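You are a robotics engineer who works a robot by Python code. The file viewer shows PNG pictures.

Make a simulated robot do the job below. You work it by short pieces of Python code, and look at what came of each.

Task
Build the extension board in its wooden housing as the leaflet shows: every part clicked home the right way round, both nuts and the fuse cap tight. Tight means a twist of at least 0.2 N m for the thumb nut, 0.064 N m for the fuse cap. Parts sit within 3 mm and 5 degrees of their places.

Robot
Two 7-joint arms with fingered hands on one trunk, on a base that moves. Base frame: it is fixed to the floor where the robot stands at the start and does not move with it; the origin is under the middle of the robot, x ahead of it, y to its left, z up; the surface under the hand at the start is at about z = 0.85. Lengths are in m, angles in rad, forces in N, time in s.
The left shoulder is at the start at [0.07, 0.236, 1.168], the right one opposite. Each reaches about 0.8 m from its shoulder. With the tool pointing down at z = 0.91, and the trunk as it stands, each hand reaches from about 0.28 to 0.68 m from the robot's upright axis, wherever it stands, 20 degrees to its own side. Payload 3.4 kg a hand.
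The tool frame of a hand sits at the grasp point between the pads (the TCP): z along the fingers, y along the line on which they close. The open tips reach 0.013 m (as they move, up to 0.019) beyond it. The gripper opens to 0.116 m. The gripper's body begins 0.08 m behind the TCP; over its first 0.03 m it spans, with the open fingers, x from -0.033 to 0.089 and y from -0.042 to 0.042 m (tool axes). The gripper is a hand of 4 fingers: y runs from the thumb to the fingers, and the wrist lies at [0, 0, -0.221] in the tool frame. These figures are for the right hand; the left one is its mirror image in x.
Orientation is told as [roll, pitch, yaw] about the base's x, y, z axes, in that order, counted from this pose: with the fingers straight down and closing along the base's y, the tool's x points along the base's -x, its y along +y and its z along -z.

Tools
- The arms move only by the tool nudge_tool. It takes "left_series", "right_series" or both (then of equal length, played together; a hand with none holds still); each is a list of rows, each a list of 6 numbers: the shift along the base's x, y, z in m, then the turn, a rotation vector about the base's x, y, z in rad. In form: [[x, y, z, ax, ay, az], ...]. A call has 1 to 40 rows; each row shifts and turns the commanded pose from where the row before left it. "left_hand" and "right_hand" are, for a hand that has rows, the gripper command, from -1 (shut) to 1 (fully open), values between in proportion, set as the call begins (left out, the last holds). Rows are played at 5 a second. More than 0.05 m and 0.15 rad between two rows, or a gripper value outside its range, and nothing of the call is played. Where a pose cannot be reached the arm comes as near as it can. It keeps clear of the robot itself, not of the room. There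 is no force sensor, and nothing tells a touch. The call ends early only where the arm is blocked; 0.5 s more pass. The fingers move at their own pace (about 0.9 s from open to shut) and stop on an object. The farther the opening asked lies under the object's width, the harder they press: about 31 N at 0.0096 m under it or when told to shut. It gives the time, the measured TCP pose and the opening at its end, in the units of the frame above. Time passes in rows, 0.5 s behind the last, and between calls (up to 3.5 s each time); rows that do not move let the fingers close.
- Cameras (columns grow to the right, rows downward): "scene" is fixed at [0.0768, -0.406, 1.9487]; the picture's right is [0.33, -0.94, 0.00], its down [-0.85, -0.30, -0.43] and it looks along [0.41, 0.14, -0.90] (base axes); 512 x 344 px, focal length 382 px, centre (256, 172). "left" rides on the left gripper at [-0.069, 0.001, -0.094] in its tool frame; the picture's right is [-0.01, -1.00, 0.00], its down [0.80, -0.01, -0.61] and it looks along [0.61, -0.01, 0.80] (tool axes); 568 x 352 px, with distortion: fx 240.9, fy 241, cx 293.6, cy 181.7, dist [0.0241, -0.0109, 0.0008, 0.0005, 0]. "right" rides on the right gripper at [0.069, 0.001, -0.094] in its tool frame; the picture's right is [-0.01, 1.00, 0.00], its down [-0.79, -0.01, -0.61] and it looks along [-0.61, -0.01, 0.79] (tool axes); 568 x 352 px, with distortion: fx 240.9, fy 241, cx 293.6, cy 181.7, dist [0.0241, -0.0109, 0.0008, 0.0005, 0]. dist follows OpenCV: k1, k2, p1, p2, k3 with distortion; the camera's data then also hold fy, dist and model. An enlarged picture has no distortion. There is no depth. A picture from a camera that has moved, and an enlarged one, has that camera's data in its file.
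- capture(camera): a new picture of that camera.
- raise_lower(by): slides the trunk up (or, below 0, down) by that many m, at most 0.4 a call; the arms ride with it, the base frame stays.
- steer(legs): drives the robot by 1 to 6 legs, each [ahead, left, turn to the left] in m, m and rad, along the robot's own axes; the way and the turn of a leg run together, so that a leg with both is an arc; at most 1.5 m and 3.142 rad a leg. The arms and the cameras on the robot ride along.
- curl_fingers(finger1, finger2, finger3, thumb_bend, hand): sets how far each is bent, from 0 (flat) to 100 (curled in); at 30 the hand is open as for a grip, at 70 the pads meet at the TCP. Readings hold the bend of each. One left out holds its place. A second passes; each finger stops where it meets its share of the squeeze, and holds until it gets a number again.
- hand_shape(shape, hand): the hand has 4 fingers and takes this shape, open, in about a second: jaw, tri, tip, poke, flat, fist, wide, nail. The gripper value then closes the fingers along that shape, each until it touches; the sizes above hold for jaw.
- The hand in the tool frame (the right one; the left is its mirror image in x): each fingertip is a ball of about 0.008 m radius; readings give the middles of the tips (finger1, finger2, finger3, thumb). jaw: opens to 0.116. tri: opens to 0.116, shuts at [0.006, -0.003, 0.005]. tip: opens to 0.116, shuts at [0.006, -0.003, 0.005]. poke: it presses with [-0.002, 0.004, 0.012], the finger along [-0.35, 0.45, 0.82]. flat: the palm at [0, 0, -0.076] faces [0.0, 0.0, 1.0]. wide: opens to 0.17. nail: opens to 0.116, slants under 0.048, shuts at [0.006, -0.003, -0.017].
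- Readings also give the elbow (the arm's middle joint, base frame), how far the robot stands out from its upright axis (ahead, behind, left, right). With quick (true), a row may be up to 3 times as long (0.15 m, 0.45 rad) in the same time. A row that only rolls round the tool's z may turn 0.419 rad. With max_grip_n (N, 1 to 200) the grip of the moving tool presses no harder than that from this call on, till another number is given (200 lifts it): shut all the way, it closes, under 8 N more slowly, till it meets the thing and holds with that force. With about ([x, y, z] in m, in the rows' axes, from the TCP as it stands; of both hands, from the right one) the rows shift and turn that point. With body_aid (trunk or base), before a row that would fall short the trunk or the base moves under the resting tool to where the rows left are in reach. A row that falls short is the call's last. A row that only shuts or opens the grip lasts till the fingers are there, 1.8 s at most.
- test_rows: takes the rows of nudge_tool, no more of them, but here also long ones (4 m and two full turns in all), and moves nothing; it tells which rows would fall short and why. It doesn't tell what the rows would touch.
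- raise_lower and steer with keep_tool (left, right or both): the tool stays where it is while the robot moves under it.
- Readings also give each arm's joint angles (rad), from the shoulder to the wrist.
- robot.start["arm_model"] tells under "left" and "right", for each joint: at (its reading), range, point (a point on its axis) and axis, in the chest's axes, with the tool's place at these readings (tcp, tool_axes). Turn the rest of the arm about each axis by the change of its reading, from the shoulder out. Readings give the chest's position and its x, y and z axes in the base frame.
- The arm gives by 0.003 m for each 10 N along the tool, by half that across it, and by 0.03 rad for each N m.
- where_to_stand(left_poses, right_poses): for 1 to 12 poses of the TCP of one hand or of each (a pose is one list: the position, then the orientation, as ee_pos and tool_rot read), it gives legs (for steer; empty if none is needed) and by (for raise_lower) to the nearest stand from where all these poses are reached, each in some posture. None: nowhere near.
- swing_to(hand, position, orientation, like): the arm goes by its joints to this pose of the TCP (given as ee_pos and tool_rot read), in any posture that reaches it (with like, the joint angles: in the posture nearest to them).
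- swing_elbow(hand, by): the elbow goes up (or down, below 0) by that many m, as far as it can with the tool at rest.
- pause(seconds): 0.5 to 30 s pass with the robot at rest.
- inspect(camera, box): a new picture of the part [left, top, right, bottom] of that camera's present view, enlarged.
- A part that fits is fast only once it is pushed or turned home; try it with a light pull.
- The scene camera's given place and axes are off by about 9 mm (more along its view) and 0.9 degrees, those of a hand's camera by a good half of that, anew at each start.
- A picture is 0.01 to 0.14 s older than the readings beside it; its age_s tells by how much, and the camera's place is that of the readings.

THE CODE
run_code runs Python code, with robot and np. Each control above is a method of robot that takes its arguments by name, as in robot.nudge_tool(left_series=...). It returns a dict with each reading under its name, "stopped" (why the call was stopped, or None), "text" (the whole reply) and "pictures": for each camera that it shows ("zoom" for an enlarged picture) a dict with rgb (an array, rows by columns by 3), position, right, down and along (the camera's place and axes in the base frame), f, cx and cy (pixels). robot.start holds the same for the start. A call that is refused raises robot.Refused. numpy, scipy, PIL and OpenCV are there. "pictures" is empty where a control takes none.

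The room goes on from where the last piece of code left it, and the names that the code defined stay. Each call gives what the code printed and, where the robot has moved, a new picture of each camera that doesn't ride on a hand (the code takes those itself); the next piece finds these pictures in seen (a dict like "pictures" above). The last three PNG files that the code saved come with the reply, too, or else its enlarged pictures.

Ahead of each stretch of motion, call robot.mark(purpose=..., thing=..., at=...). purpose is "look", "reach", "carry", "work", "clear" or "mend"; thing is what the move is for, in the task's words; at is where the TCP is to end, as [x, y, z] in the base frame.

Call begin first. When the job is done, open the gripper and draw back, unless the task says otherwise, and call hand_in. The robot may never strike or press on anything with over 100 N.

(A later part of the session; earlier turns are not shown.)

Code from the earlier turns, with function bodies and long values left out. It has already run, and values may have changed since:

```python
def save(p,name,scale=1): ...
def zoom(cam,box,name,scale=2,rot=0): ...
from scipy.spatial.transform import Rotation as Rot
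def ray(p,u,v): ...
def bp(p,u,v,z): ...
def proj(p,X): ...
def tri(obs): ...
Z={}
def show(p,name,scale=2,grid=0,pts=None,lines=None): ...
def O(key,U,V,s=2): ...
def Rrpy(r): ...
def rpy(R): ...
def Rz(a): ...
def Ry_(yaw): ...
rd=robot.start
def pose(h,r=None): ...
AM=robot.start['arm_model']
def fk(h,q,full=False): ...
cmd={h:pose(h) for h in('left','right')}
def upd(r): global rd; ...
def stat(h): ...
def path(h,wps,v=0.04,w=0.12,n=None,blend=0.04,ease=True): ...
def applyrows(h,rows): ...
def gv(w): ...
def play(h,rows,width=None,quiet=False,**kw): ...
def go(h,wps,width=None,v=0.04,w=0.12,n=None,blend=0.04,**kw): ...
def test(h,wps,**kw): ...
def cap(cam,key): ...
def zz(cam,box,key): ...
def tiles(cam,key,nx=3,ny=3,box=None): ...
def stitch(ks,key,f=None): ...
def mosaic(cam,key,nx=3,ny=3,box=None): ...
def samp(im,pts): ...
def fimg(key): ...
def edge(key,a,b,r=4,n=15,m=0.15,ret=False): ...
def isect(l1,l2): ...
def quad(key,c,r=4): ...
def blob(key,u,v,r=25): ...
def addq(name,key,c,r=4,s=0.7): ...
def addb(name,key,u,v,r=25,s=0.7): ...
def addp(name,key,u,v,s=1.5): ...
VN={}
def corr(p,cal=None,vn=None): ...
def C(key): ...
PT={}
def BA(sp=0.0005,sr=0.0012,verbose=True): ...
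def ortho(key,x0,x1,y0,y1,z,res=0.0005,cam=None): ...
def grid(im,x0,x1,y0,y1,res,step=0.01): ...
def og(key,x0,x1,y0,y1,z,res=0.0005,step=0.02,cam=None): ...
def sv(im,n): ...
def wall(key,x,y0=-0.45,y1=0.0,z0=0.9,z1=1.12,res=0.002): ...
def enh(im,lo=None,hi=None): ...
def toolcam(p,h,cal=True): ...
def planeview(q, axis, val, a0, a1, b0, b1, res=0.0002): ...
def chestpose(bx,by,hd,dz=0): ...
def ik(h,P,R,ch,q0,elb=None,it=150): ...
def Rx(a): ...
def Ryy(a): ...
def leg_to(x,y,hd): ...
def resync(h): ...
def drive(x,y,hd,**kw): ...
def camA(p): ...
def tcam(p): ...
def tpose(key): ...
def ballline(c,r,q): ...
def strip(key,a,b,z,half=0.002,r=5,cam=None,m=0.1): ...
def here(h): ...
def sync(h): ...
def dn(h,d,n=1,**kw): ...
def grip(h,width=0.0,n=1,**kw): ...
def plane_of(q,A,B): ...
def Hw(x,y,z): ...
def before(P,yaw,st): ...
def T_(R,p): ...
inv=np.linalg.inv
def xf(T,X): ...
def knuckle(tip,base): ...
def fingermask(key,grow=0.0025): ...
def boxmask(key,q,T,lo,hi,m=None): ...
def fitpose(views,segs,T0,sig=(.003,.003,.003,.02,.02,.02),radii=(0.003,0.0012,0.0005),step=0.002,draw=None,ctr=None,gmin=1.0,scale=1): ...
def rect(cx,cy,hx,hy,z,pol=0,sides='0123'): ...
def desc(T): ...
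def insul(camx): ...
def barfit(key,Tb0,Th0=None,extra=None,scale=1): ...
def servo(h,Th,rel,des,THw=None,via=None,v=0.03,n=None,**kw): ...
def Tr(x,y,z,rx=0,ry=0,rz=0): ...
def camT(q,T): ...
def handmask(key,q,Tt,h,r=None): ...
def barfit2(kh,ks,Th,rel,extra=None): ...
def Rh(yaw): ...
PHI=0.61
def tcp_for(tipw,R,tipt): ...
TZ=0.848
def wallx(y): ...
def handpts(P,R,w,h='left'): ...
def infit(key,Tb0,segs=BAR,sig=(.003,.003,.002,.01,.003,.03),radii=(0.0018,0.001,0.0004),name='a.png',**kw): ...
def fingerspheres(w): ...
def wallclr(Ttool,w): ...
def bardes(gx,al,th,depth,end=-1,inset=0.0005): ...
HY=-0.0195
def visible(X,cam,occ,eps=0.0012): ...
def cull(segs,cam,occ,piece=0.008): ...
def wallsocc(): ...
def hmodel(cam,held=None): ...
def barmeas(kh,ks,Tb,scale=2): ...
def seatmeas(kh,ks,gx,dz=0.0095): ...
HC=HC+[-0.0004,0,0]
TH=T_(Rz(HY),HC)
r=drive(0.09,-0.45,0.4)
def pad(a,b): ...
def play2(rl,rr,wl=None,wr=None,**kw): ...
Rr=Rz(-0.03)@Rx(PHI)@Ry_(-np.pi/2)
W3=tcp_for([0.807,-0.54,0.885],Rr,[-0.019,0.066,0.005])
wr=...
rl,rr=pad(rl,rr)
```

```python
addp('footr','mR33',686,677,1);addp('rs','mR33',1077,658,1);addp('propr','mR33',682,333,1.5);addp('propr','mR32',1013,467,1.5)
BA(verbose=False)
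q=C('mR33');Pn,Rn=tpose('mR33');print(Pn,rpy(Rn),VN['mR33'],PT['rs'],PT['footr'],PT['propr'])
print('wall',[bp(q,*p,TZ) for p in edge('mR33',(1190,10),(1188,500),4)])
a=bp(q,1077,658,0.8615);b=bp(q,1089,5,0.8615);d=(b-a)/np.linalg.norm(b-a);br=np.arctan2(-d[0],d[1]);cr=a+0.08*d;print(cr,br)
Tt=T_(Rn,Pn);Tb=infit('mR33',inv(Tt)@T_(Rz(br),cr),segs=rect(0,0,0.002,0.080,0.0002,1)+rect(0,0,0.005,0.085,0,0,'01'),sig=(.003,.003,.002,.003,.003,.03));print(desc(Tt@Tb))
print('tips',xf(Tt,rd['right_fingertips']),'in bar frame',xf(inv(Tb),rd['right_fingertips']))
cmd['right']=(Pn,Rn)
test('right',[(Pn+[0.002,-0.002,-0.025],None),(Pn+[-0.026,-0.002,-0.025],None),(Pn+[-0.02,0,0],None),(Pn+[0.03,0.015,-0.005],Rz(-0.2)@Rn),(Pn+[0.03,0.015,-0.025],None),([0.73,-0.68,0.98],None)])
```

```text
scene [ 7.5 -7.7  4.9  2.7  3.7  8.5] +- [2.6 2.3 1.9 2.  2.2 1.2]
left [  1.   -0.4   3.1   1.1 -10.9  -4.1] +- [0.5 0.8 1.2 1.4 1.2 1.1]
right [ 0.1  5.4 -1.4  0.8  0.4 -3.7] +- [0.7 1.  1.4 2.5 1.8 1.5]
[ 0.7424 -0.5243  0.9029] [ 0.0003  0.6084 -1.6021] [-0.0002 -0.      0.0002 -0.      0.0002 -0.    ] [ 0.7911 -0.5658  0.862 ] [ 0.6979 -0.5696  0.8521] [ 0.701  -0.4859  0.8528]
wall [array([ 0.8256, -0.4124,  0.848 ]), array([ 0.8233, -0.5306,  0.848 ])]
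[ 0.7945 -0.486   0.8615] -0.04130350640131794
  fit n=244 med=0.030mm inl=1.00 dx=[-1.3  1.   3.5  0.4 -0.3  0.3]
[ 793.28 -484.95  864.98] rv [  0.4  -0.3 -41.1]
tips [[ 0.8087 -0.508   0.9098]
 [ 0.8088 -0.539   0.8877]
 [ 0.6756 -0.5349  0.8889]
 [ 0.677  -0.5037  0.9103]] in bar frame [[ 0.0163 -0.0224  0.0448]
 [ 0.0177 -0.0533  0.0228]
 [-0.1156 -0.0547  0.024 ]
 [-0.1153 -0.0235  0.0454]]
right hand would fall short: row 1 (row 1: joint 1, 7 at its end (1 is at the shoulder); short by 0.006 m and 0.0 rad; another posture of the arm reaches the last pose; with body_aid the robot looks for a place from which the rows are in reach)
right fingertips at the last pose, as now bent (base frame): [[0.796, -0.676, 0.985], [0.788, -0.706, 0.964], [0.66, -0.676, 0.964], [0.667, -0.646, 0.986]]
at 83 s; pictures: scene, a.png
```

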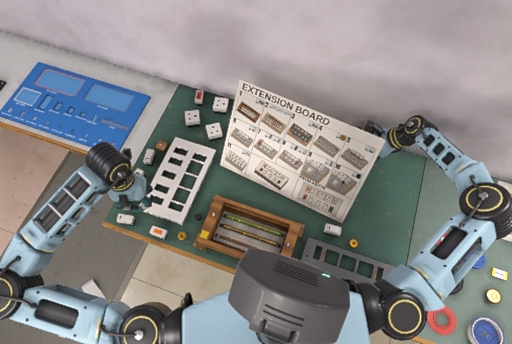

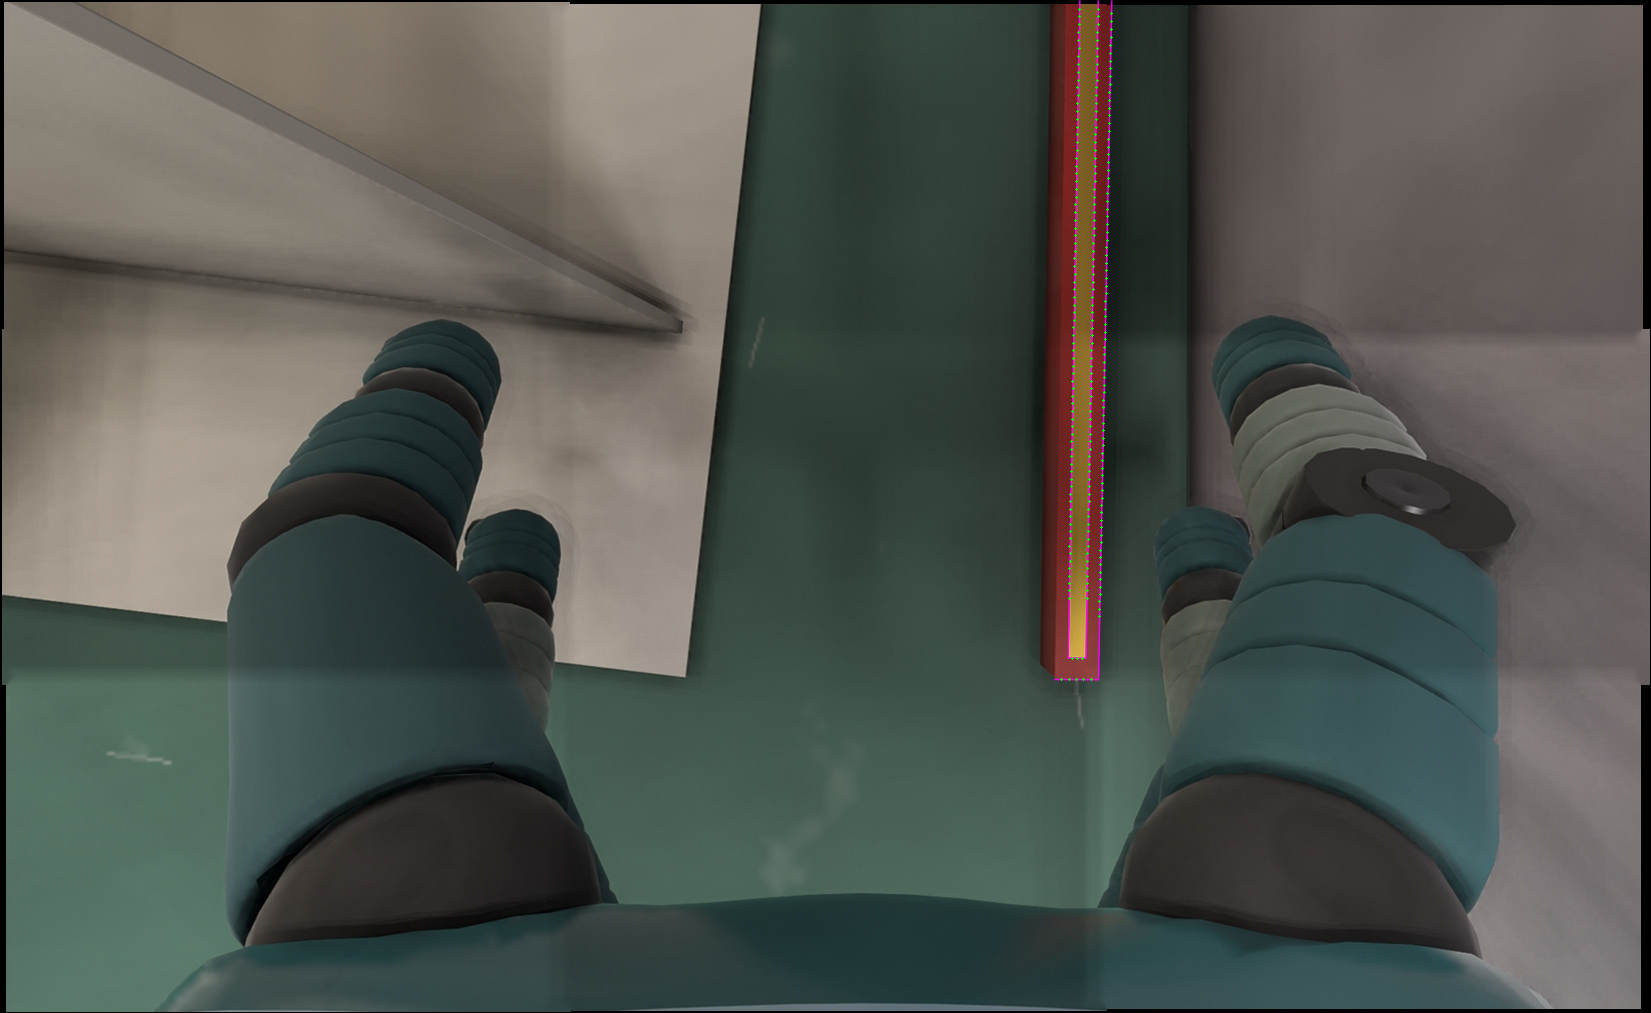

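```python
def chest(dz=0): return np.array(rd['chest position'])+[0,0,dz],np.array(rd['chest axes']).T if abs(np.array(rd['chest axes'])[0][1]-np.sin(rd['robot x, y, heading'][2]))<0.02 else np.array(rd['chest axes'])
def manifold(h,P,R,ch,q0,span=1.2):
    """self-motion from q0, ignoring limits"""
    cp,cR=ch;Pt=cR.T@(np.array(P)-cp);Rt=cR.T@R;out=[]
    def pr(q):
        for _ in range(30):
            p,r,pts,ax=fk(h,q,True);e=np.r_[Pt-p,Rot.from_matrix(Rt@r.T).as_rotvec()];J=np.vstack([np.cross(ax,p-pts).T,ax.T])
            if np.linalg.norm(e)<1e-5: break
            dq=np.linalg.pinv(J)@e;q=q+dq*min(1,0.2/np.abs(dq).max())
        return q,np.linalg.svd(J)[2][-1],cp+cR@pts[3],np.linalg.norm(e)
    q,n0,el,e=pr(np.array(q0,float))
    if e>1e-3: return []
    out.append((q,el))
    for sg in(1,-1):
        qq=q;n=n0*sg
        for _ in range(int(span/0.08)):
            qq,n2,el,e=pr(qq+0.08*n);n=n2*np.sign(n2@n);out.append((qq,el))
    return out
def margin(h,q): rg=np.array(AM[h]['range']);return np.minimum(q-rg[:,0],rg[:,1]-q).min()
q0=np.array(rd['right_joint angles']);ch=chest();print(ch[0]+ch[1]@fk('right',q0)[0])
for dz in(0,-0.04,-0.08):
  for nm,P_,R_ in[('down',Pn+[0.002,0,-0.026],Rn),('down-yaw',Pn+[0,0,-0.026],Rz(-0.1)@Rn),('rake',Pn+[-0.026,0,-0.026],Rn),('pinch',Pn+[0.028,0.015,-0.026],Rz(-0.2)@Rn),('out',[0.72,-0.68,0.98],Rz(-0.2)@Rn)]:
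    m=manifold('right',P_,R_,chest(dz),q0);b=max(m,key=lambda t:margin('right',t[0]));print(dz,nm,round(margin('right',b[0]),3),np.round(b[0],2),np.round(b[1],2))
```

```text
[ 0.7389 -0.5222  0.9051]
0 down -0.091 [-1.23  2.24  0.59  1.24 -0.33  0.83 -3.09] [ 0.5  -0.75  1.21]
0 down-yaw -0.011 [-1.15  2.23  0.5   1.33 -0.3   0.71 -3.01] [ 0.49 -0.76  1.22]
0 rake -0.004 [-1.15  2.14  0.57  1.41 -0.45  0.75 -3.01] [ 0.48 -0.77  1.22]
0 pinch -0.03 [-1.18  2.35  0.44  1.23 -0.14  0.67 -3.  ] [ 0.5  -0.73  1.22]
0 out 0.286 [-0.86  1.62  0.79  1.44 -0.98  1.22 -2.72] [ 0.39 -0.87  1.18]
-0.04 down 0.012 [-1.12  2.2   0.6   1.29 -0.42  0.88 -2.99] [ 0.49 -0.76  1.19]
-0.04 down-yaw 0.101 [-1.04  2.19  0.5   1.38 -0.41  0.77 -2.9 ] [ 0.48 -0.77  1.2 ]
-0.04 rake 0.106 [-1.04  2.1   0.58  1.46 -0.55  0.83 -2.9 ] [ 0.47 -0.79  1.19]
-0.04 pinch 0.083 [-1.07  2.32  0.44  1.28 -0.24  0.72 -2.89] [ 0.49 -0.74  1.2 ]
-0.04 out 0.349 [-0.8   1.62  0.85  1.43 -1.01  1.32 -2.65] [ 0.39 -0.87  1.14]
-0.08 down 0.104 [-1.03  2.16  0.63  1.31 -0.5   0.95 -2.9 ] [ 0.48 -0.77  1.16]
-0.08 down-yaw 0.201 [-0.94  2.16  0.52  1.41 -0.49  0.85 -2.8 ] [ 0.47 -0.78  1.17]
-0.08 rake 0.201 [-0.95  2.07  0.61  1.49 -0.62  0.91 -2.8 ] [ 0.46 -0.8   1.16]
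-0.08 pinch 0.181 [-0.96  2.31  0.41  1.31 -0.28  0.78 -2.82] [ 0.49 -0.74  1.18]
-0.08 out 0.397 [-0.72  1.65  0.87  1.41 -1.01  1.41 -2.61] [ 0.4  -0.87  1.11]
at 83 s; pictures: none, as the robot has not moved
```

```python
robot.mark(purpose='work',thing='draw the red bar off the wall',at=[0.715,-0.524,0.877])
upd(robot.raise_lower(by=-0.026));print(rd['chest position'],rd['right_joint angles'])
sync('left');sync('right');print(cmd['right'][0])
zz('right',[230,0,460,290],'R34');show(Z['R34'],'a.png',2);Tt=T_(*tpose('R34')[::-1]);print('tips',xf(Tt,rd['right_fingertips']))
Pn,Rn=cmd['right']
test('right',[(Pn+[-0.03,0,0],None),(Pn+[-0.026,0,0.02],None),(Pn+[0.026,0.015,0.02],Rz(-0.2)@Rn),(Pn+[0.026,0.015,-0.002],None),([0.73,-0.68,0.98],None)],v=0.02)
```

```text
[0.0945, -0.4453, 1.1444] [-1.154, 2.18, 0.62, 1.311, -0.447, 0.852, -2.986]
[ 0.7419 -0.5242  0.8766]
tips [[ 0.8081 -0.5084  0.8833]
 [ 0.8082 -0.5394  0.8612]
 [ 0.6749 -0.5353  0.8626]
 [ 0.6765 -0.5042  0.884 ]]
every row is in reach
right fingertips at the last pose, as now bent (base frame): [[0.798, -0.676, 0.986], [0.791, -0.706, 0.964], [0.662, -0.676, 0.965], [0.67, -0.646, 0.986]]
at 83 s; pictures: scene, a.png
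```

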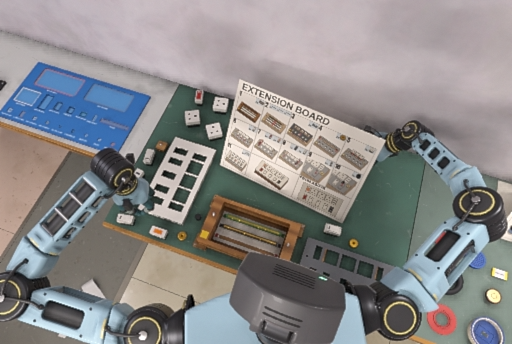

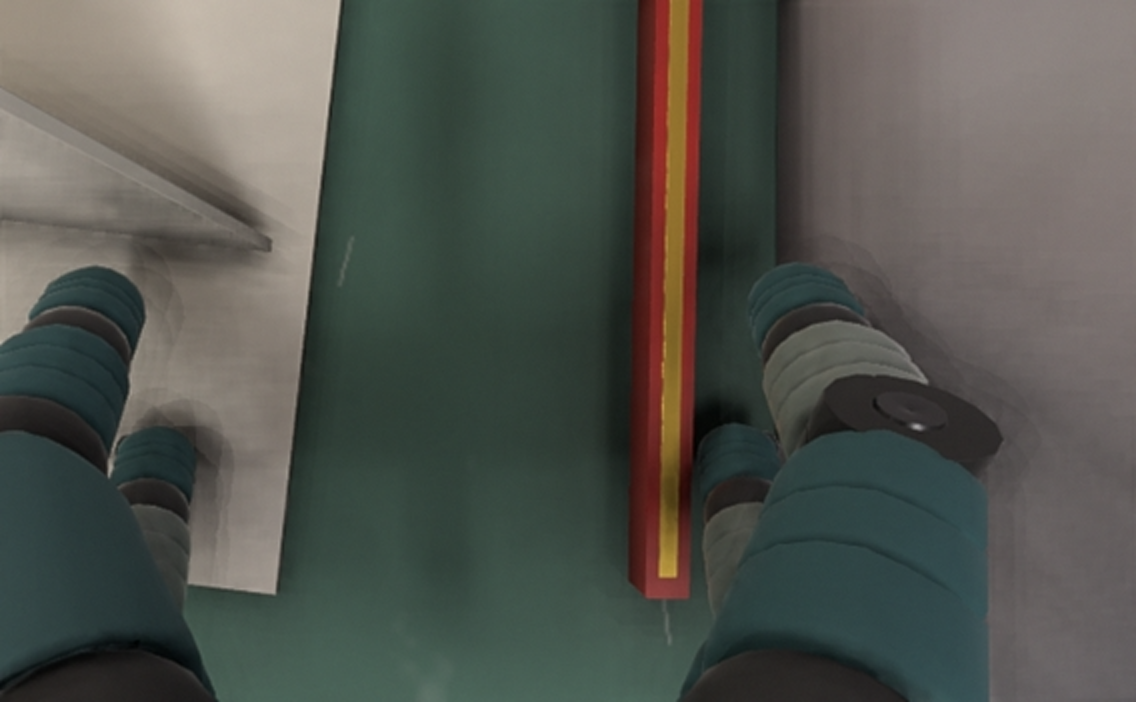

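```python
play('right',[[-0.003,0,0,0,0,0],[-0.007,0,0,0,0,0],[-0.008,0,0,0,0,0],[-0.008,0,0,0,0,0],[-0.007,0,0,0,0,0],[-0.004,0,0,0,0,0],[0.002,0,0.004,0,0,0],[0.003,0,0.012,0,0,0],[0.001,0,0.005,0,0,0]])
zz('right',[230,0,460,290],'R35');show(Z['R35'],'a.png',2)
```

```text
right pos [ 0.7109 -0.5226  0.8948] rot [-0.003  0.61  -1.604] err mm [ 0.   1.6 -2.8] erot [0.001 0.001 0.   ] w 0.1162 q [-0.979, 2.098, 0.527, 1.51, -0.546, 0.808, -2.876]
at 86 s; pictures: scene, a.png
```

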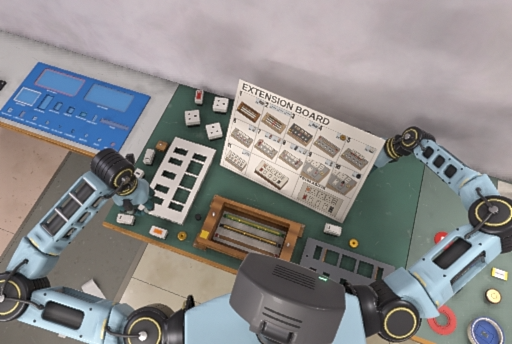

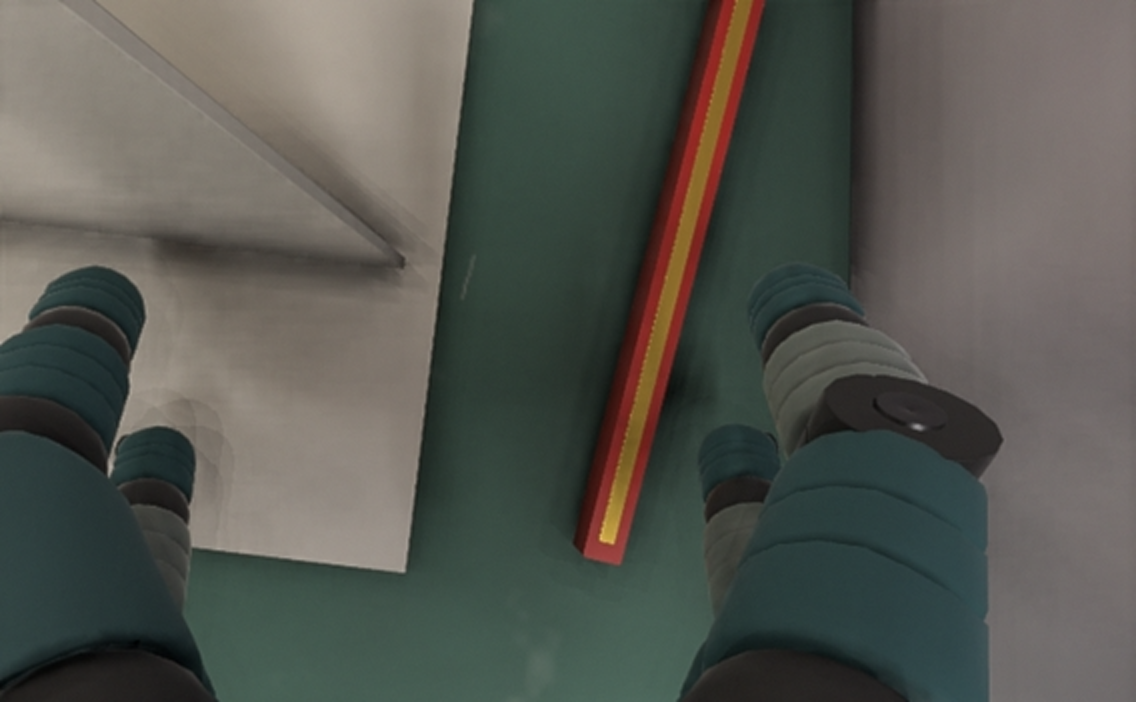

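```python
q=C('R35');a=bp(q,607/2,543/2,0.8615);b=bp(q,746/2,0,0.8615);d=(b-a)/np.linalg.norm(b-a);br=np.arctan2(-d[0],d[1]);cr=a+0.08*d;print(cr,br)
pin=cr-0.034*d;pin[2]=0.8612
Rrp=Rz(br)@Rx(PHI)@Ry_(-np.pi/2);Pr=tcp_for(pin,Rrp,[-0.019,0,0.005]);print(pin,'wall clr',min(wallx(p[1])-p[0]-r for p,r in handpts(Pr,Rrp,0.02)))
robot.mark(purpose='reach',thing='red bar',at=list(Pr))
sync('right')
wps=[(Pr+[0,0,0.02],Rrp)]
t=robot.test_rows(right_series=path('right',wps+[(Pr,None)],v=0.012))['text'];print(t)
if 'every row is in reach' in t:
    go('right',wps,v=0.012,width=0.020)
    mosaic('right','R36',1,2,(200,0,390,330));Tt=T_(*tpose('R36')[::-1]);Tg=T_(Rz(br),cr)
    Tb=infit('R36',inv(Tt)@Tg)
    print(desc(Tt@Tb),'lower pinch in bar frame',xf(inv(Tb),[[-0.019,0,0.005]]+rd['right_fingertips']))
```

```text
[ 0.7727 -0.4832  0.8615] -0.2725115271064365
[ 0.7636 -0.516   0.8612] wall clr 0.005924692909071225
every row is in reach
right fingertips at the last pose, as now bent (base frame): [[0.834, -0.504, 0.885], [0.826, -0.534, 0.863], [0.699, -0.499, 0.863], [0.707, -0.469, 0.885]]
right pos [ 0.7653 -0.5035  0.8977] rot [ 0.     0.614 -1.843] err mm [-1.7  0.2  1.5] erot [ 0.004 -0.001  0.   ] w 0.0187 q [-1.056, 2.229, 0.55, 1.374, -0.473, 0.691, -2.691]
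  fit n=268 med=0.026mm inl=1.00 dx=[-0.8  0.6  4.   4.1 -0.1  2.1]
[ 772.08 -482.43  865.49] rv [   4.1   -0.7 -270.4] lower pinch in bar frame [[-0.0003 -0.0366  0.0186]
 [ 0.0124 -0.0066  0.0416]
 [ 0.0119 -0.0376  0.0203]
 [-0.0131 -0.0374  0.0199]
 [-0.0153 -0.0061  0.0415]]
at 88 s; pictures: scene, a.png
```

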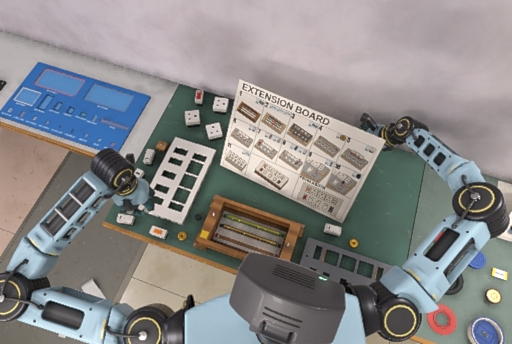

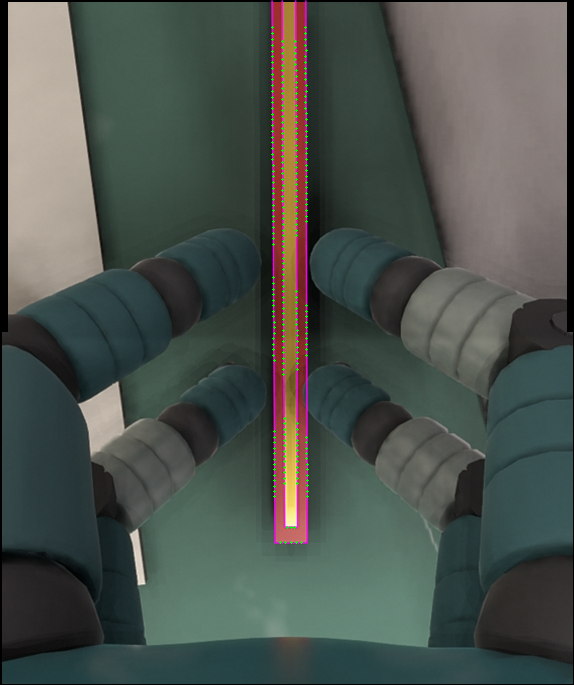

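```python
print(rd['right_fingertips'],rd['right_bend'],rd['right_width'],rd['right_shape'])
zz('right',[200,60,390,240],'t');show(Z['t'],'a.png',1.5);print(robot.test_rows(right_series=[[0.]*6])['text'])
```

```text
[[0.0187, 0.0127, 0.0033], [-0.0189, 0.0122, 0.0031], [-0.0189, -0.0128, 0.0035], [0.0191, -0.015, 0.0037]] [67.0, 68.0, 67.0, 64.0] 0.0187 jaw
every row is in reach
right fingertips at the last pose, as now bent (base frame): [[0.783, -0.491, 0.906], [0.773, -0.52, 0.885], [0.749, -0.514, 0.885], [0.757, -0.483, 0.906]]
at 88 s; pictures: scene, a.png
```

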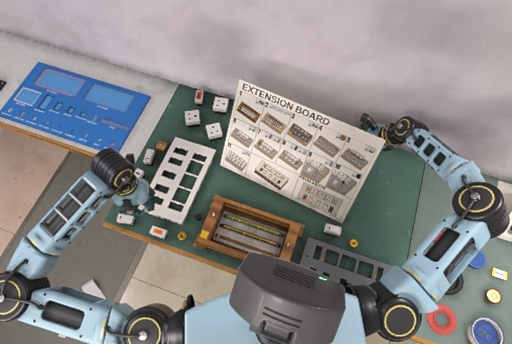

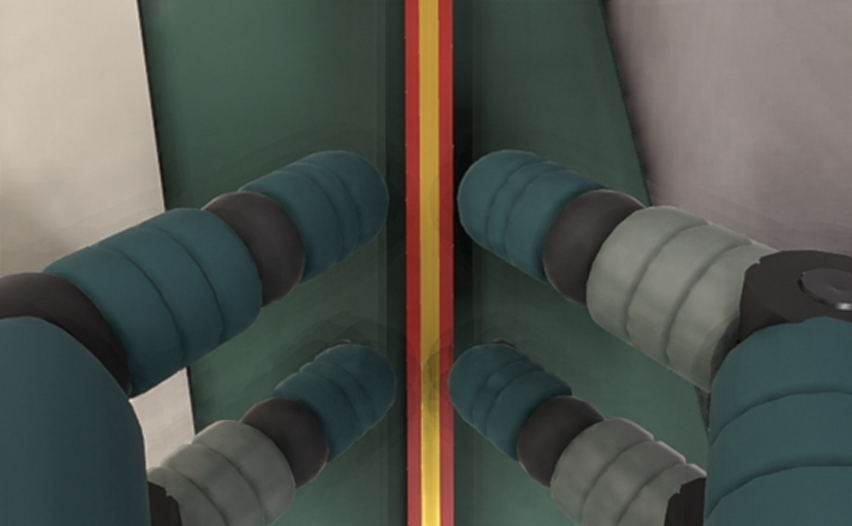

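```python
play('right',[[0,0,-0.002,0,0,0],[0.0003,0.001,-0.004,0,0,0],[0,0.0005,-0.003,0,0,0]],width=0.026);print(rd['right_fingertips'])
t=np.array(rd['right_fingertips'])
if min(abs(t[1,1]),abs(t[2,1]))>0.0155:
    P_,R_=here('right');zb=(P_+R_@[-0.019,0,0.005])[2];print(zb)
    dn('right',[0,0,0.8618-zb],3)
mosaic('right','R37',1,2,(200,0,390,330));Tt=T_(*tpose('R37')[::-1])
Tb=infit('R37',inv(Tt)@Tg)
print(desc(Tt@Tb),'lower pinch in bar frame',xf(inv(Tb),[[-0.019,0,0.005]]+rd['right_fingertips']),xf(Tt,[-0.019,0,0.005]))
```

```text
right pos [ 0.765  -0.5036  0.8885] rot [ 0.     0.614 -1.843] err mm [-2.3 -1.4  1.3] erot [ 0.004 -0.001  0.   ] w 0.0249 q [-1.086, 2.232, 0.56, 1.367, -0.466, 0.675, -2.705]
[[0.0185, 0.0211, 0.0051], [-0.0195, 0.0219, 0.0051], [-0.0184, -0.0209, 0.0046], [0.0193, -0.0208, 0.0048]]
0.8742337397058119
right pos [ 0.7661 -0.5021  0.878 ] rot [ 0.     0.614 -1.843] err mm [-1.2  0.1  3.3] erot [ 0.004 -0.001  0.   ] w 0.025 q [-1.126, 2.238, 0.578, 1.347, -0.456, 0.663, -2.726]
  fit n=326 med=0.022mm inl=1.00 dx=[-0.  -0.2  3.2  3.7  0.  -0.4]
[ 772.64 -483.36  864.67] rv [   3.6   -0.5 -272.9] lower pinch in bar frame [[ 0.0003 -0.0349 -0.0007]
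 [ 0.0214 -0.004   0.0206]
 [ 0.0222 -0.0352 -0.0011]
 [-0.0206 -0.0346 -0.0001]
 [-0.0205 -0.0036  0.0213]] [ 0.7636 -0.517   0.8638]
at 90 s; pictures: scene, a.png
```

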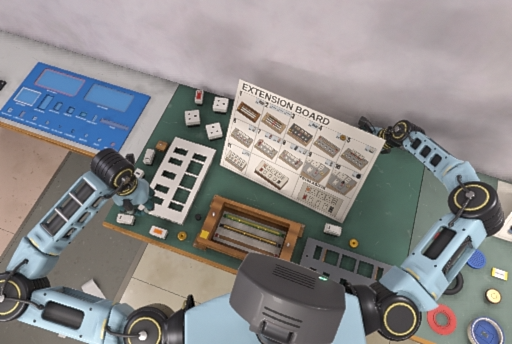

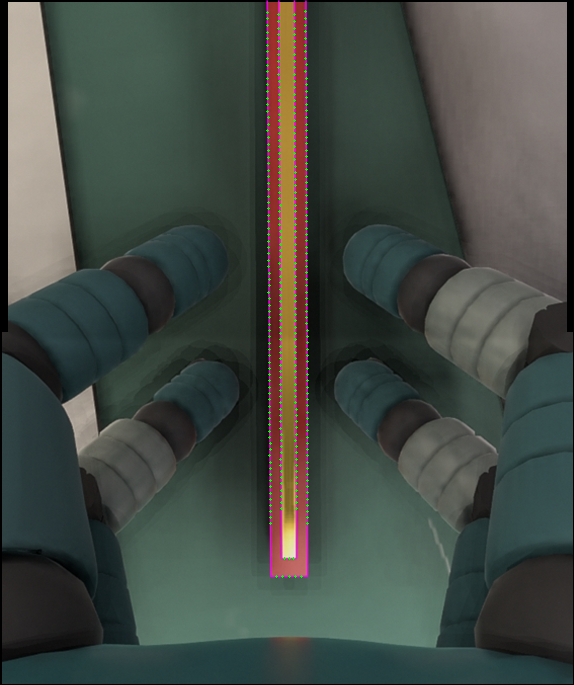

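```python
play('right',[[0,0,-0.002,0,0,0],[0]*6,[0]*6,[0]*6],width=0.0,max_grip_n=30);t=np.array(rd['right_fingertips']);print(t)
if t[1,1]-t[2,1]<0.023:
    robot.mark(purpose='carry',thing='red bar',at=list(Hw(-0.03,-0.02,0.905)))
    play('right',[[0,0,0.003,0,0,0],[-0.001,-0.002,0.007,0,0,0],[-0.002,-0.004,0.010,0,0,0],[-0.001,-0.002,0.005,0,0,0]]);print(rd['right_fingertips'])
mosaic('right','R38',1,2,(200,0,390,330));Tt=T_(*tpose('R38')[::-1])
Tb=infit('R38',Tb,sig=(.003,.003,.003,.05,.003,.05))
print(desc(Tt@Tb),'lower pinch in bar frame',xf(inv(Tb),[[-0.019,0,0.005]]+rd['right_fingertips']))
```

```text
right pos [ 0.7661 -0.5009  0.8735] rot [ 0.     0.614 -1.843] err mm [-1.2  1.3  0.8] erot [ 0.004 -0.001  0.   ] w 0.0 q [-1.138, 2.241, 0.581, 1.344, -0.452, 0.658, -2.73]
[[ 0.0191  0.0063  0.0043]
 [-0.0191  0.0103  0.0042]
 [-0.0193 -0.0103  0.0037]
 [ 0.0189 -0.0042  0.0041]]
right pos [ 0.7624 -0.5083  0.8989] rot [ 0.002  0.614 -1.843] err mm [-0.9  1.9  1.2] erot [ 0.003 -0.003 -0.001] w 0.0 q [-1.037, 2.21, 0.539, 1.395, -0.489, 0.689, -2.686]
[[0.0191, 0.0063, 0.0043], [-0.0191, 0.0103, 0.0042], [-0.0191, -0.0095, 0.0041], [0.0193, -0.0034, 0.0031]]
  fit n=189 med=0.026mm inl=1.00 dx=[ -0.1   3.2   2.4 -14.4   0.   -1.6]
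[ 769.7  -485.94  887.61] rv [ -11.8   -0.8 -272.7] lower pinch in bar frame [[ 0.0005 -0.038  -0.0037]
 [ 0.0068 -0.0075  0.0191]
 [ 0.0108 -0.0385 -0.0032]
 [-0.009  -0.0386 -0.0031]
 [-0.0029 -0.008   0.0202]]
at 93 s; pictures: scene, a.png
```

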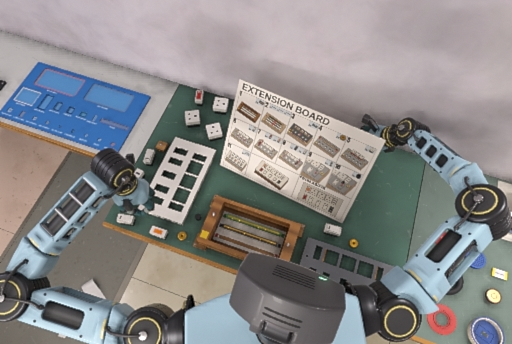

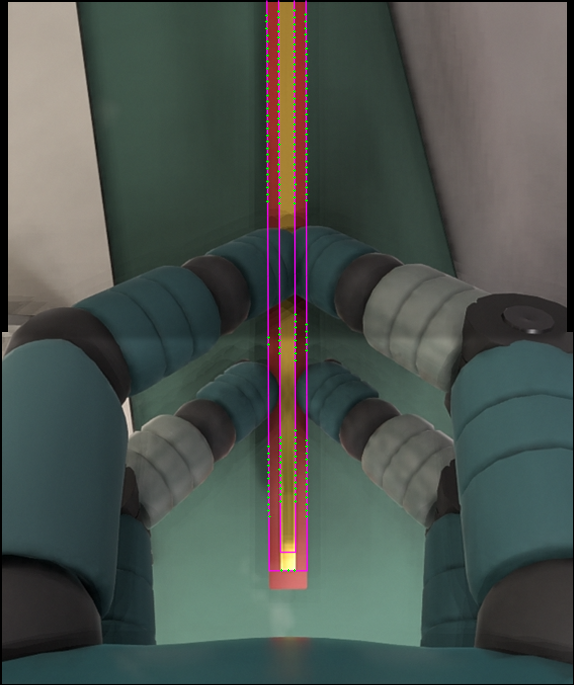

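```python
Tb=Tb@Tr(0,-0.005,0)
sync('right')
Rc=Rx(0.45)@Ry_(-np.pi/2-0.1)
wps=[([0.745,-0.58,0.94],None),([0.70,-0.70,0.99],Rc),([0.62,-0.735,1.03],None)]
t=robot.test_rows(right_series=path('right',wps,blend=0.06))['text'];print(t)
ch=chest()
for P_ in([0.66,-0.73,1.02],[0.62,-0.735,1.03],[0.56,-0.73,1.03]):
    m=manifold('right',P_,Rc,ch,[-0.8,1.6,0.8,1.5,-1,1.2,-2.6],1.0)
    for q,el in sorted(m,key=lambda t:t[1][2])[::5]: print(P_,np.round(q,2),np.round(el,2))
```

```text
every row is in reach
right fingertips at the last pose, as now bent (base frame): [[0.627, -0.717, 1.035], [0.627, -0.752, 1.018], [0.608, -0.75, 1.019], [0.618, -0.717, 1.036]]
[0.66, -0.73, 1.02] [ 0.06  1.36  0.4   1.51 -1.38  1.85 -2.63] [ 0.38 -0.87  1.1 ]
[0.66, -0.73, 1.02] [-0.24  1.45  0.59  1.51 -1.27  1.76 -2.65] [ 0.38 -0.88  1.12]
[0.66, -0.73, 1.02] [-0.54  1.49  0.84  1.51 -1.23  1.72 -2.66] [ 0.37 -0.88  1.13]
[0.66, -0.73, 1.02] [-0.84  1.5   1.11  1.51 -1.2   1.69 -2.67] [ 0.37 -0.88  1.14]
[0.66, -0.73, 1.02] [-1.13  1.51  1.38  1.51 -1.18  1.68 -2.68] [ 0.37 -0.88  1.15]
[0.62, -0.735, 1.03] [ 0.08  1.12  0.64  1.68 -1.54  2.11 -2.53] [ 0.38 -0.85  1.04]
[0.62, -0.735, 1.03] [-0.21  1.25  0.77  1.68 -1.4   1.96 -2.55] [ 0.36 -0.88  1.08]
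[0.62, -0.735, 1.03] [-0.51  1.32  0.98  1.68 -1.31  1.86 -2.57] [ 0.35 -0.89  1.1 ]
[0.62, -0.735, 1.03] [-0.82  1.36  1.21  1.68 -1.24  1.79 -2.59] [ 0.34 -0.89  1.12]
[0.62, -0.735, 1.03] [-1.12  1.37  1.46  1.68 -1.19  1.74 -2.62] [ 0.34 -0.89  1.13]
[0.56, -0.73, 1.03] [ 0.05  0.91  0.85  1.94 -1.57  2.32 -2.41] [ 0.36 -0.83  1.  ]
[0.56, -0.73, 1.03] [-0.23  1.03  0.96  1.94 -1.43  2.14 -2.42] [ 0.34 -0.87  1.03]
[0.56, -0.73, 1.03] [-0.53  1.12  1.13  1.94 -1.33  1.99 -2.46] [ 0.32 -0.89  1.06]
[0.56, -0.73, 1.03] [-0.84  1.16  1.33  1.94 -1.24  1.87 -2.49] [ 0.3  -0.9   1.08]
[0.56, -0.73, 1.03] [-1.15  1.18  1.54  1.94 -1.17  1.77 -2.53] [ 0.29 -0.9   1.11]
at 93 s; pictures: scene
```

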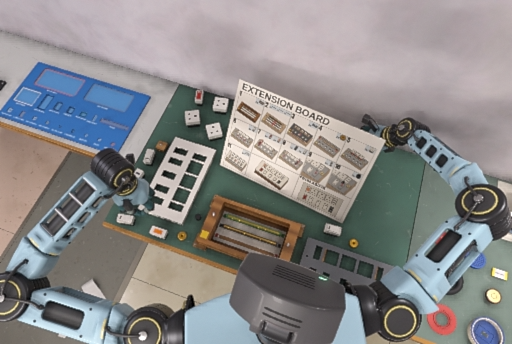

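```python
Tend=TH@bardes(-0.032,0.26,0.08,-0.02,end=1,inset=0.003)@inv(Tb);print(Tend[:3,3],rpy(Tend[:3,:3]))
Pe,Re=Tend[:3,3],Tend[:3,:3]
for mid in([[0.70,-0.70,0.99],[0.56,-0.70,1.0],[0.42,-0.50,1.0]],[[0.70,-0.70,0.99],[0.60,-0.72,0.98],[0.50,-0.62,0.97],[0.40,-0.45,0.98]],[[0.70,-0.72,0.96],[0.58,-0.73,0.95],[0.48,-0.62,0.96],[0.40,-0.45,0.98]]):
    wps=[([0.745,-0.58,0.94],None),(mid[0],Rc)]+[(m,None) for m in mid[1:]]+[(Pe+[0,0,0.03],Re),(Pe,None)]
    print(robot.test_rows(right_series=path('right',wps,blend=0.06))['text'].split('\n')[0])
for P_,R_ in[(Pe,Re),(Hw(-0.03,0,0.88),Ryy(0.1)@Ry_(-np.pi/2)),([0.42,-0.5,1.0],Re),([0.50,-0.62,0.97],Re)]:
    q,e,pts=ik('right',P_,R_,chest(),[1.5,0.8,-1.6,2,-1.6,1.4,-2]);print(np.round(q,2),e,pts[3],pts[5])
```

```text
[ 0.3534 -0.3025  0.9286] [-0.0838  0.3612 -1.6389]
right hand would fall short: row 15, 16, 17, 18, 19, 20, 21, 22, 23, 24 (row 15: joint 4 at its end (1 is at the shoulder); short by 0.026 m and 0.0 rad; another posture of the arm reaches the last pose; with body_aid the robot looks for a place from which the rows are in reach)
right hand would fall short: row 15, 16, 17, 18, 19, 20, 21, 22, 24 (row 15: joint 4 at its end (1 is at the shoulder); short by 0.03 m and 0.0 rad; another posture of the arm reaches the last pose; with body_aid the robot looks for a place from which the rows are in reach)
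right hand would fall short: row 15, 16, 17, 18, 19, 20, 21, 22, 23 (row 15: joint 4 at its end (1 is at the shoulder); short by 0.038 m and 0.0 rad; another posture of the arm reaches the last pose; with body_aid the robot looks for a place from which the rows are in reach)
[ 1.5   0.55 -1.55  2.34 -1.8   1.27 -0.86] 2.2708072038072976e-05 [ 0.5234 -0.6429  1.1271] [ 0.3666 -0.3815  1.135 ]
[ 1.52  0.24 -1.67  1.96 -1.57  1.43 -1.01] 2.4635589102483414e-06 [ 0.5133 -0.5592  1.1286] [ 0.3754 -0.2887  1.1003]
[ 0.68  1.63 -0.37  2.51 -1.18  1.32 -1.63] 0.059768382190759736 [ 0.3732 -0.8783  1.1671] [ 0.4687 -0.593   1.2166]
[ 0.9   2.05 -0.92  2.36 -1.02  1.18 -2.38] 9.181123024304634e-07 [ 0.2845 -0.8948  1.2244] [ 0.5133 -0.699   1.1764]
at 93 s; pictures: scene
```

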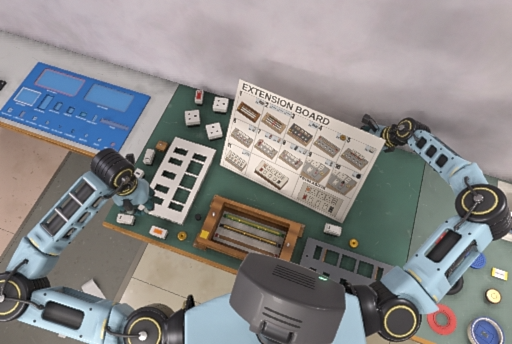

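```python
stB=(-0.04,-0.32,0.0)
def asif(st):
    bx,by,bh=rd['robot x, y, heading'];return T_(Rz(bh),[bx,by,0])@inv(T_(Rz(st[2]),[st[0],st[1],0]))
A_=asif(stB);f=lambda p,R:(xf(A_,p),None if R is None else A_[:3,:3]@R)
for P1 in([0.66,-0.73,1.02],[0.66,-0.73,0.98]):
  print(xf(inv(A_),P1))
  for mid in([[0.42,-0.6,1.0],[0.39,-0.42,0.99]],[[0.35,-0.68,0.98],[0.35,-0.5,0.98]],[[0.46,-0.68,0.98],[0.44,-0.45,0.98]]):
    wps=[([0.745,-0.58,0.94],None),([0.70,-0.70,P1[2]-0.02],Rc),(P1,None)]+[f(m,Re) for m in mid]+[f(Pe+[0,0,0.03],Re),f(Pe,None)]
    print(robot.test_rows(right_series=path('right',wps,blend=0.06))['text'].split('\n')[0])
```

```text
[ 0.3716 -0.8062  1.02  ]
right hand would fall short: row 21, 22, 23 (row 21: joint 1, 2 at its end (1 is at the shoulder); short by 0.008 m and 0.0 rad; another posture of the arm reaches the last pose; with body_aid the robot looks for a place from which the rows are in reach)
right hand would fall short: row 22, 23 (row 22: joint 1, 2 at its end (1 is at the shoulder); short by 0.006 m and 0.0 rad; another posture of the arm reaches the last pose; with body_aid the robot looks for a place from which the rows are in reach)
right hand would fall short: row 22, 23 (row 22: joint 1, 2 at its end (1 is at the shoulder); short by 0.014 m and 0.0 rad; another posture of the arm reaches the last pose; with body_aid the robot looks for a place from which the rows are in reach)
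[ 0.3716 -0.8062  0.98  ]
right hand would fall short: row 21, 22, 23 (row 21: joint 1, 2 at its end (1 is at the shoulder); short by 0.008 m and 0.0 rad; another posture of the arm reaches the last pose; with body_aid the robot looks for a place from which the rows are in reach)
right hand would fall short: row 21, 22, 23 (row 21: joint 1, 2 at its end (1 is at the shoulder); short by 0.004 m and 0.0 rad; another posture of the arm reaches the last pose; with body_aid the robot looks for a place from which the rows are in reach)
right hand would fall short: row 22, 23 (row 22: joint 1, 2 at its end (1 is at the shoulder); short by 0.014 m and 0.0 rad; another posture of the arm reaches the last pose; with body_aid the robot looks for a place from which the rows are in reach)
at 93 s; pictures: scene
```

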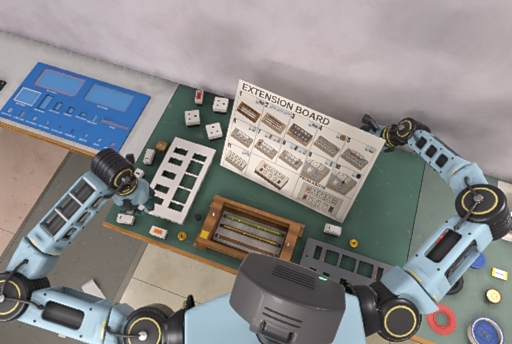

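```python
go('right',[([0.745,-0.58,0.94],None),([0.70,-0.70,1.0],Rc),([0.66,-0.73,1.02],None)],blend=0.06)
drive(*stB)
mosaic('right','R39',1,2,(200,0,390,330));Tb=infit('R39',Tb,sig=(.003,.003,.003,.06,.003,.05),radii=(0.003,0.0015,0.0008,0.0004))
print('pinch in bar frame',xf(inv(Tb),[[-0.019,0,0.005]]))
Tend=TH@bardes(-0.032,0.26,0.08,-0.02,end=1,inset=0.003)@inv(Tb);Pe,Re=Tend[:3,3],Tend[:3,:3]
q0=np.array(rd['right_joint angles']);ch=chest()
for tgt in(Pe+[0.01,-0.02,0.07],[0.40,-0.50,1.02],[0.40,-0.65,1.02]):
    q1,e,pts=ik('right',tgt,Re,ch,[1.5,0.8,-1.6,2,-1.6,1.4,-2]);print(np.round(q1,2),round(e,4),np.round(pts[3],2))
    for s in np.linspace(0,1,7):
        p,R=fk('right',q0+s*(q1-q0));p=ch[0]+ch[1]@p;R=ch[1]@R;print('   ',np.round(p,3),np.round(R[:,2],2),'bar end',np.round(xf(T_(R,p)@Tb,[0,0.085,0]),3))
```

```text
right pos [ 0.6587 -0.7298  1.0181] rot [-0.052  0.448 -1.686] err mm [-1.3  0.2 -1.9] erot [ 0.001  0.003 -0.003] w 0.0 q [0.379, 1.847, -0.405, 1.532, -0.878, 1.454, -2.801]
base [-0.0369, -0.3172, -0.0] chest [-0.032, -0.3176, 1.1429] t 97.4
left pos [ 0.3556 -0.0115  1.0075] rot [ 0.001 -0.005 -0.014] err mm [0. 0. 0.] erot [0. 0. 0.] w 0.0002 q [1.77, 1.34, -1.503, 2.105, -1.4, 1.768, -0.801]
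  elbow [0.1215, 0.1759, 1.1648]
right pos [ 0.3714 -0.8028  1.0191] rot [-0.053  0.445 -2.098] err mm [0. 0. 0.] erot [0. 0. 0.] w 0.0 q [0.374, 1.843, -0.398, 1.529, -0.881, 1.459, -2.8]
  elbow [0.038, -0.8228, 1.2118]
  fit n=210 med=0.037mm inl=1.00 dx=[  0.2  -0.6  -2.  -30.8  -0.1   3.9]
pinch in bar frame [[ 0.0002 -0.0323 -0.0027]]
[ 1.58  0.62 -1.39  1.93 -1.34  1.37 -1.77] 0.0005 [ 0.27 -0.69  1.15]
    [ 0.37  -0.802  1.019] [ 0.17  0.4  -0.9 ] bar end [ 0.416 -0.713  0.985]
    [ 0.387 -0.744  0.978] [ 0.14  0.52 -0.84] bar end [ 0.434 -0.652  0.955]
    [ 0.409 -0.661  0.959] [ 0.08  0.6  -0.79] bar end [ 0.451 -0.565  0.943]
    [ 0.424 -0.565  0.961] [ 0.    0.64 -0.77] bar end [ 0.456 -0.465  0.947]
    [ 0.421 -0.47   0.977] [-0.07  0.61 -0.79] bar end [ 0.441 -0.367  0.96 ]
    [ 0.398 -0.385  0.993] [-0.09  0.52 -0.85] bar end [ 0.407 -0.283  0.968]
    [ 0.363 -0.322  1.   ] [-0.06  0.39 -0.92] bar end [ 0.364 -0.223  0.961]
[ 1.35  1.03 -1.06  1.88 -1.27  1.65 -2.2 ] 0.0 [ 0.2  -0.77  1.12]
    [ 0.37  -0.802  1.019] [ 0.17  0.4  -0.9 ] bar end [ 0.416 -0.713  0.985]
    [ 0.374 -0.764  0.997] [ 0.13  0.48 -0.87] bar end [ 0.418 -0.671  0.969]
    [ 0.384 -0.715  0.984] [ 0.08  0.53 -0.84] bar end [ 0.421 -0.619  0.961]
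    [ 0.394 -0.66   0.982] [ 0.02  0.55 -0.83] bar end [ 0.423 -0.561  0.96 ]
    [ 0.401 -0.604  0.99 ] [-0.03  0.53 -0.84] bar end [ 0.42  -0.502  0.965]
    [ 0.404 -0.549  1.003] [-0.06  0.48 -0.88] bar end [ 0.412 -0.448  0.973]
    [ 0.4  -0.5   1.02] [-0.06  0.39 -0.92] bar end [ 0.401 -0.402  0.981]
[ 1.14  1.26 -0.81  1.68 -1.26  1.82 -2.61] 0.0 [ 0.14 -0.81  1.12]
    [ 0.37  -0.802  1.019] [ 0.17  0.4  -0.9 ] bar end [ 0.416 -0.713  0.985]
    [ 0.368 -0.783  1.008] [ 0.13  0.44 -0.89] bar end [ 0.409 -0.69   0.977]
    [ 0.37  -0.759  1.001] [ 0.09  0.48 -0.88] bar end [ 0.405 -0.663  0.972]
    [ 0.376 -0.733  0.998] [ 0.04  0.49 -0.87] bar end [ 0.403 -0.634  0.97 ]
    [ 0.384 -0.705  1.001] [ 0.    0.48 -0.88] bar end [ 0.402 -0.605  0.97 ]
    [ 0.392 -0.677  1.008] [-0.04  0.44 -0.9 ] bar end [ 0.401 -0.577  0.974]
    [ 0.4  -0.65  1.02] [-0.06  0.39 -0.92] bar end [ 0.401 -0.552  0.981]
at 97 s; pictures: scene, a.png
```

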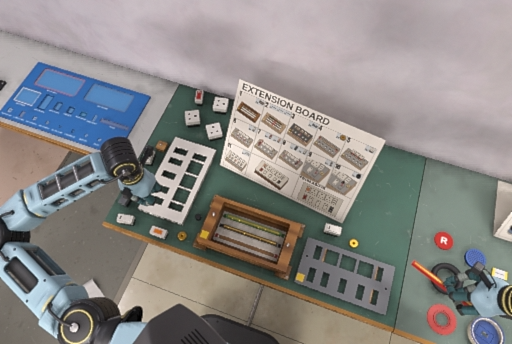

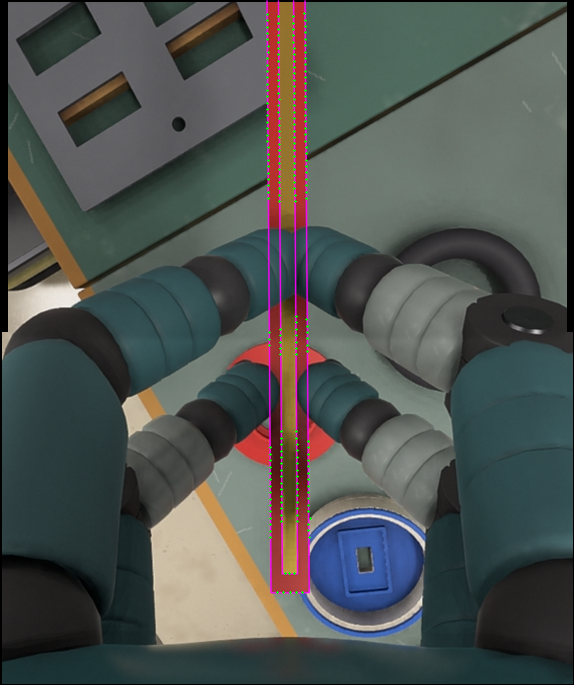

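```python
tgt=Pe+[0.005,-0.01,0.07];q1,e,pts=ik('right',tgt,Re,ch,[1.5,0.8,-1.6,2,-1.6,1.4,-2])
r=upd(robot.swing_to(hand='right',position=[float(x) for x in tgt],orientation=[float(x) for x in rpy(Re)],like=[float(x) for x in q1]))
sync('right');stat('right');print(rd['time'],rd['right_elbow'])
mosaic('right','mR40');Tb=infit('mR40',Tb,sig=(.003,.003,.003,.06,.003,.05),radii=(0.003,0.0015,0.0008,0.0004))
show(C('mR40'),'b.png',1,pts=list(PT.values()))
```

```text
right pos [ 0.3582 -0.3118  1.0005] rot [-0.088  0.393 -1.646] err mm [-0.8  1.   1. ] erot [ 0.002  0.    -0.001] w 0.0 q [1.557, 0.588, -1.36, 1.941, -1.365, 1.389, -1.728]
100.4 [0.2756, -0.6811, 1.1445]
  fit n=215 med=0.028mm inl=1.00 dx=[  0.3   0.5  -1.6 -49.5  -0.1   1.6]
at 100 s; pictures: scene, a.png, b.png
```

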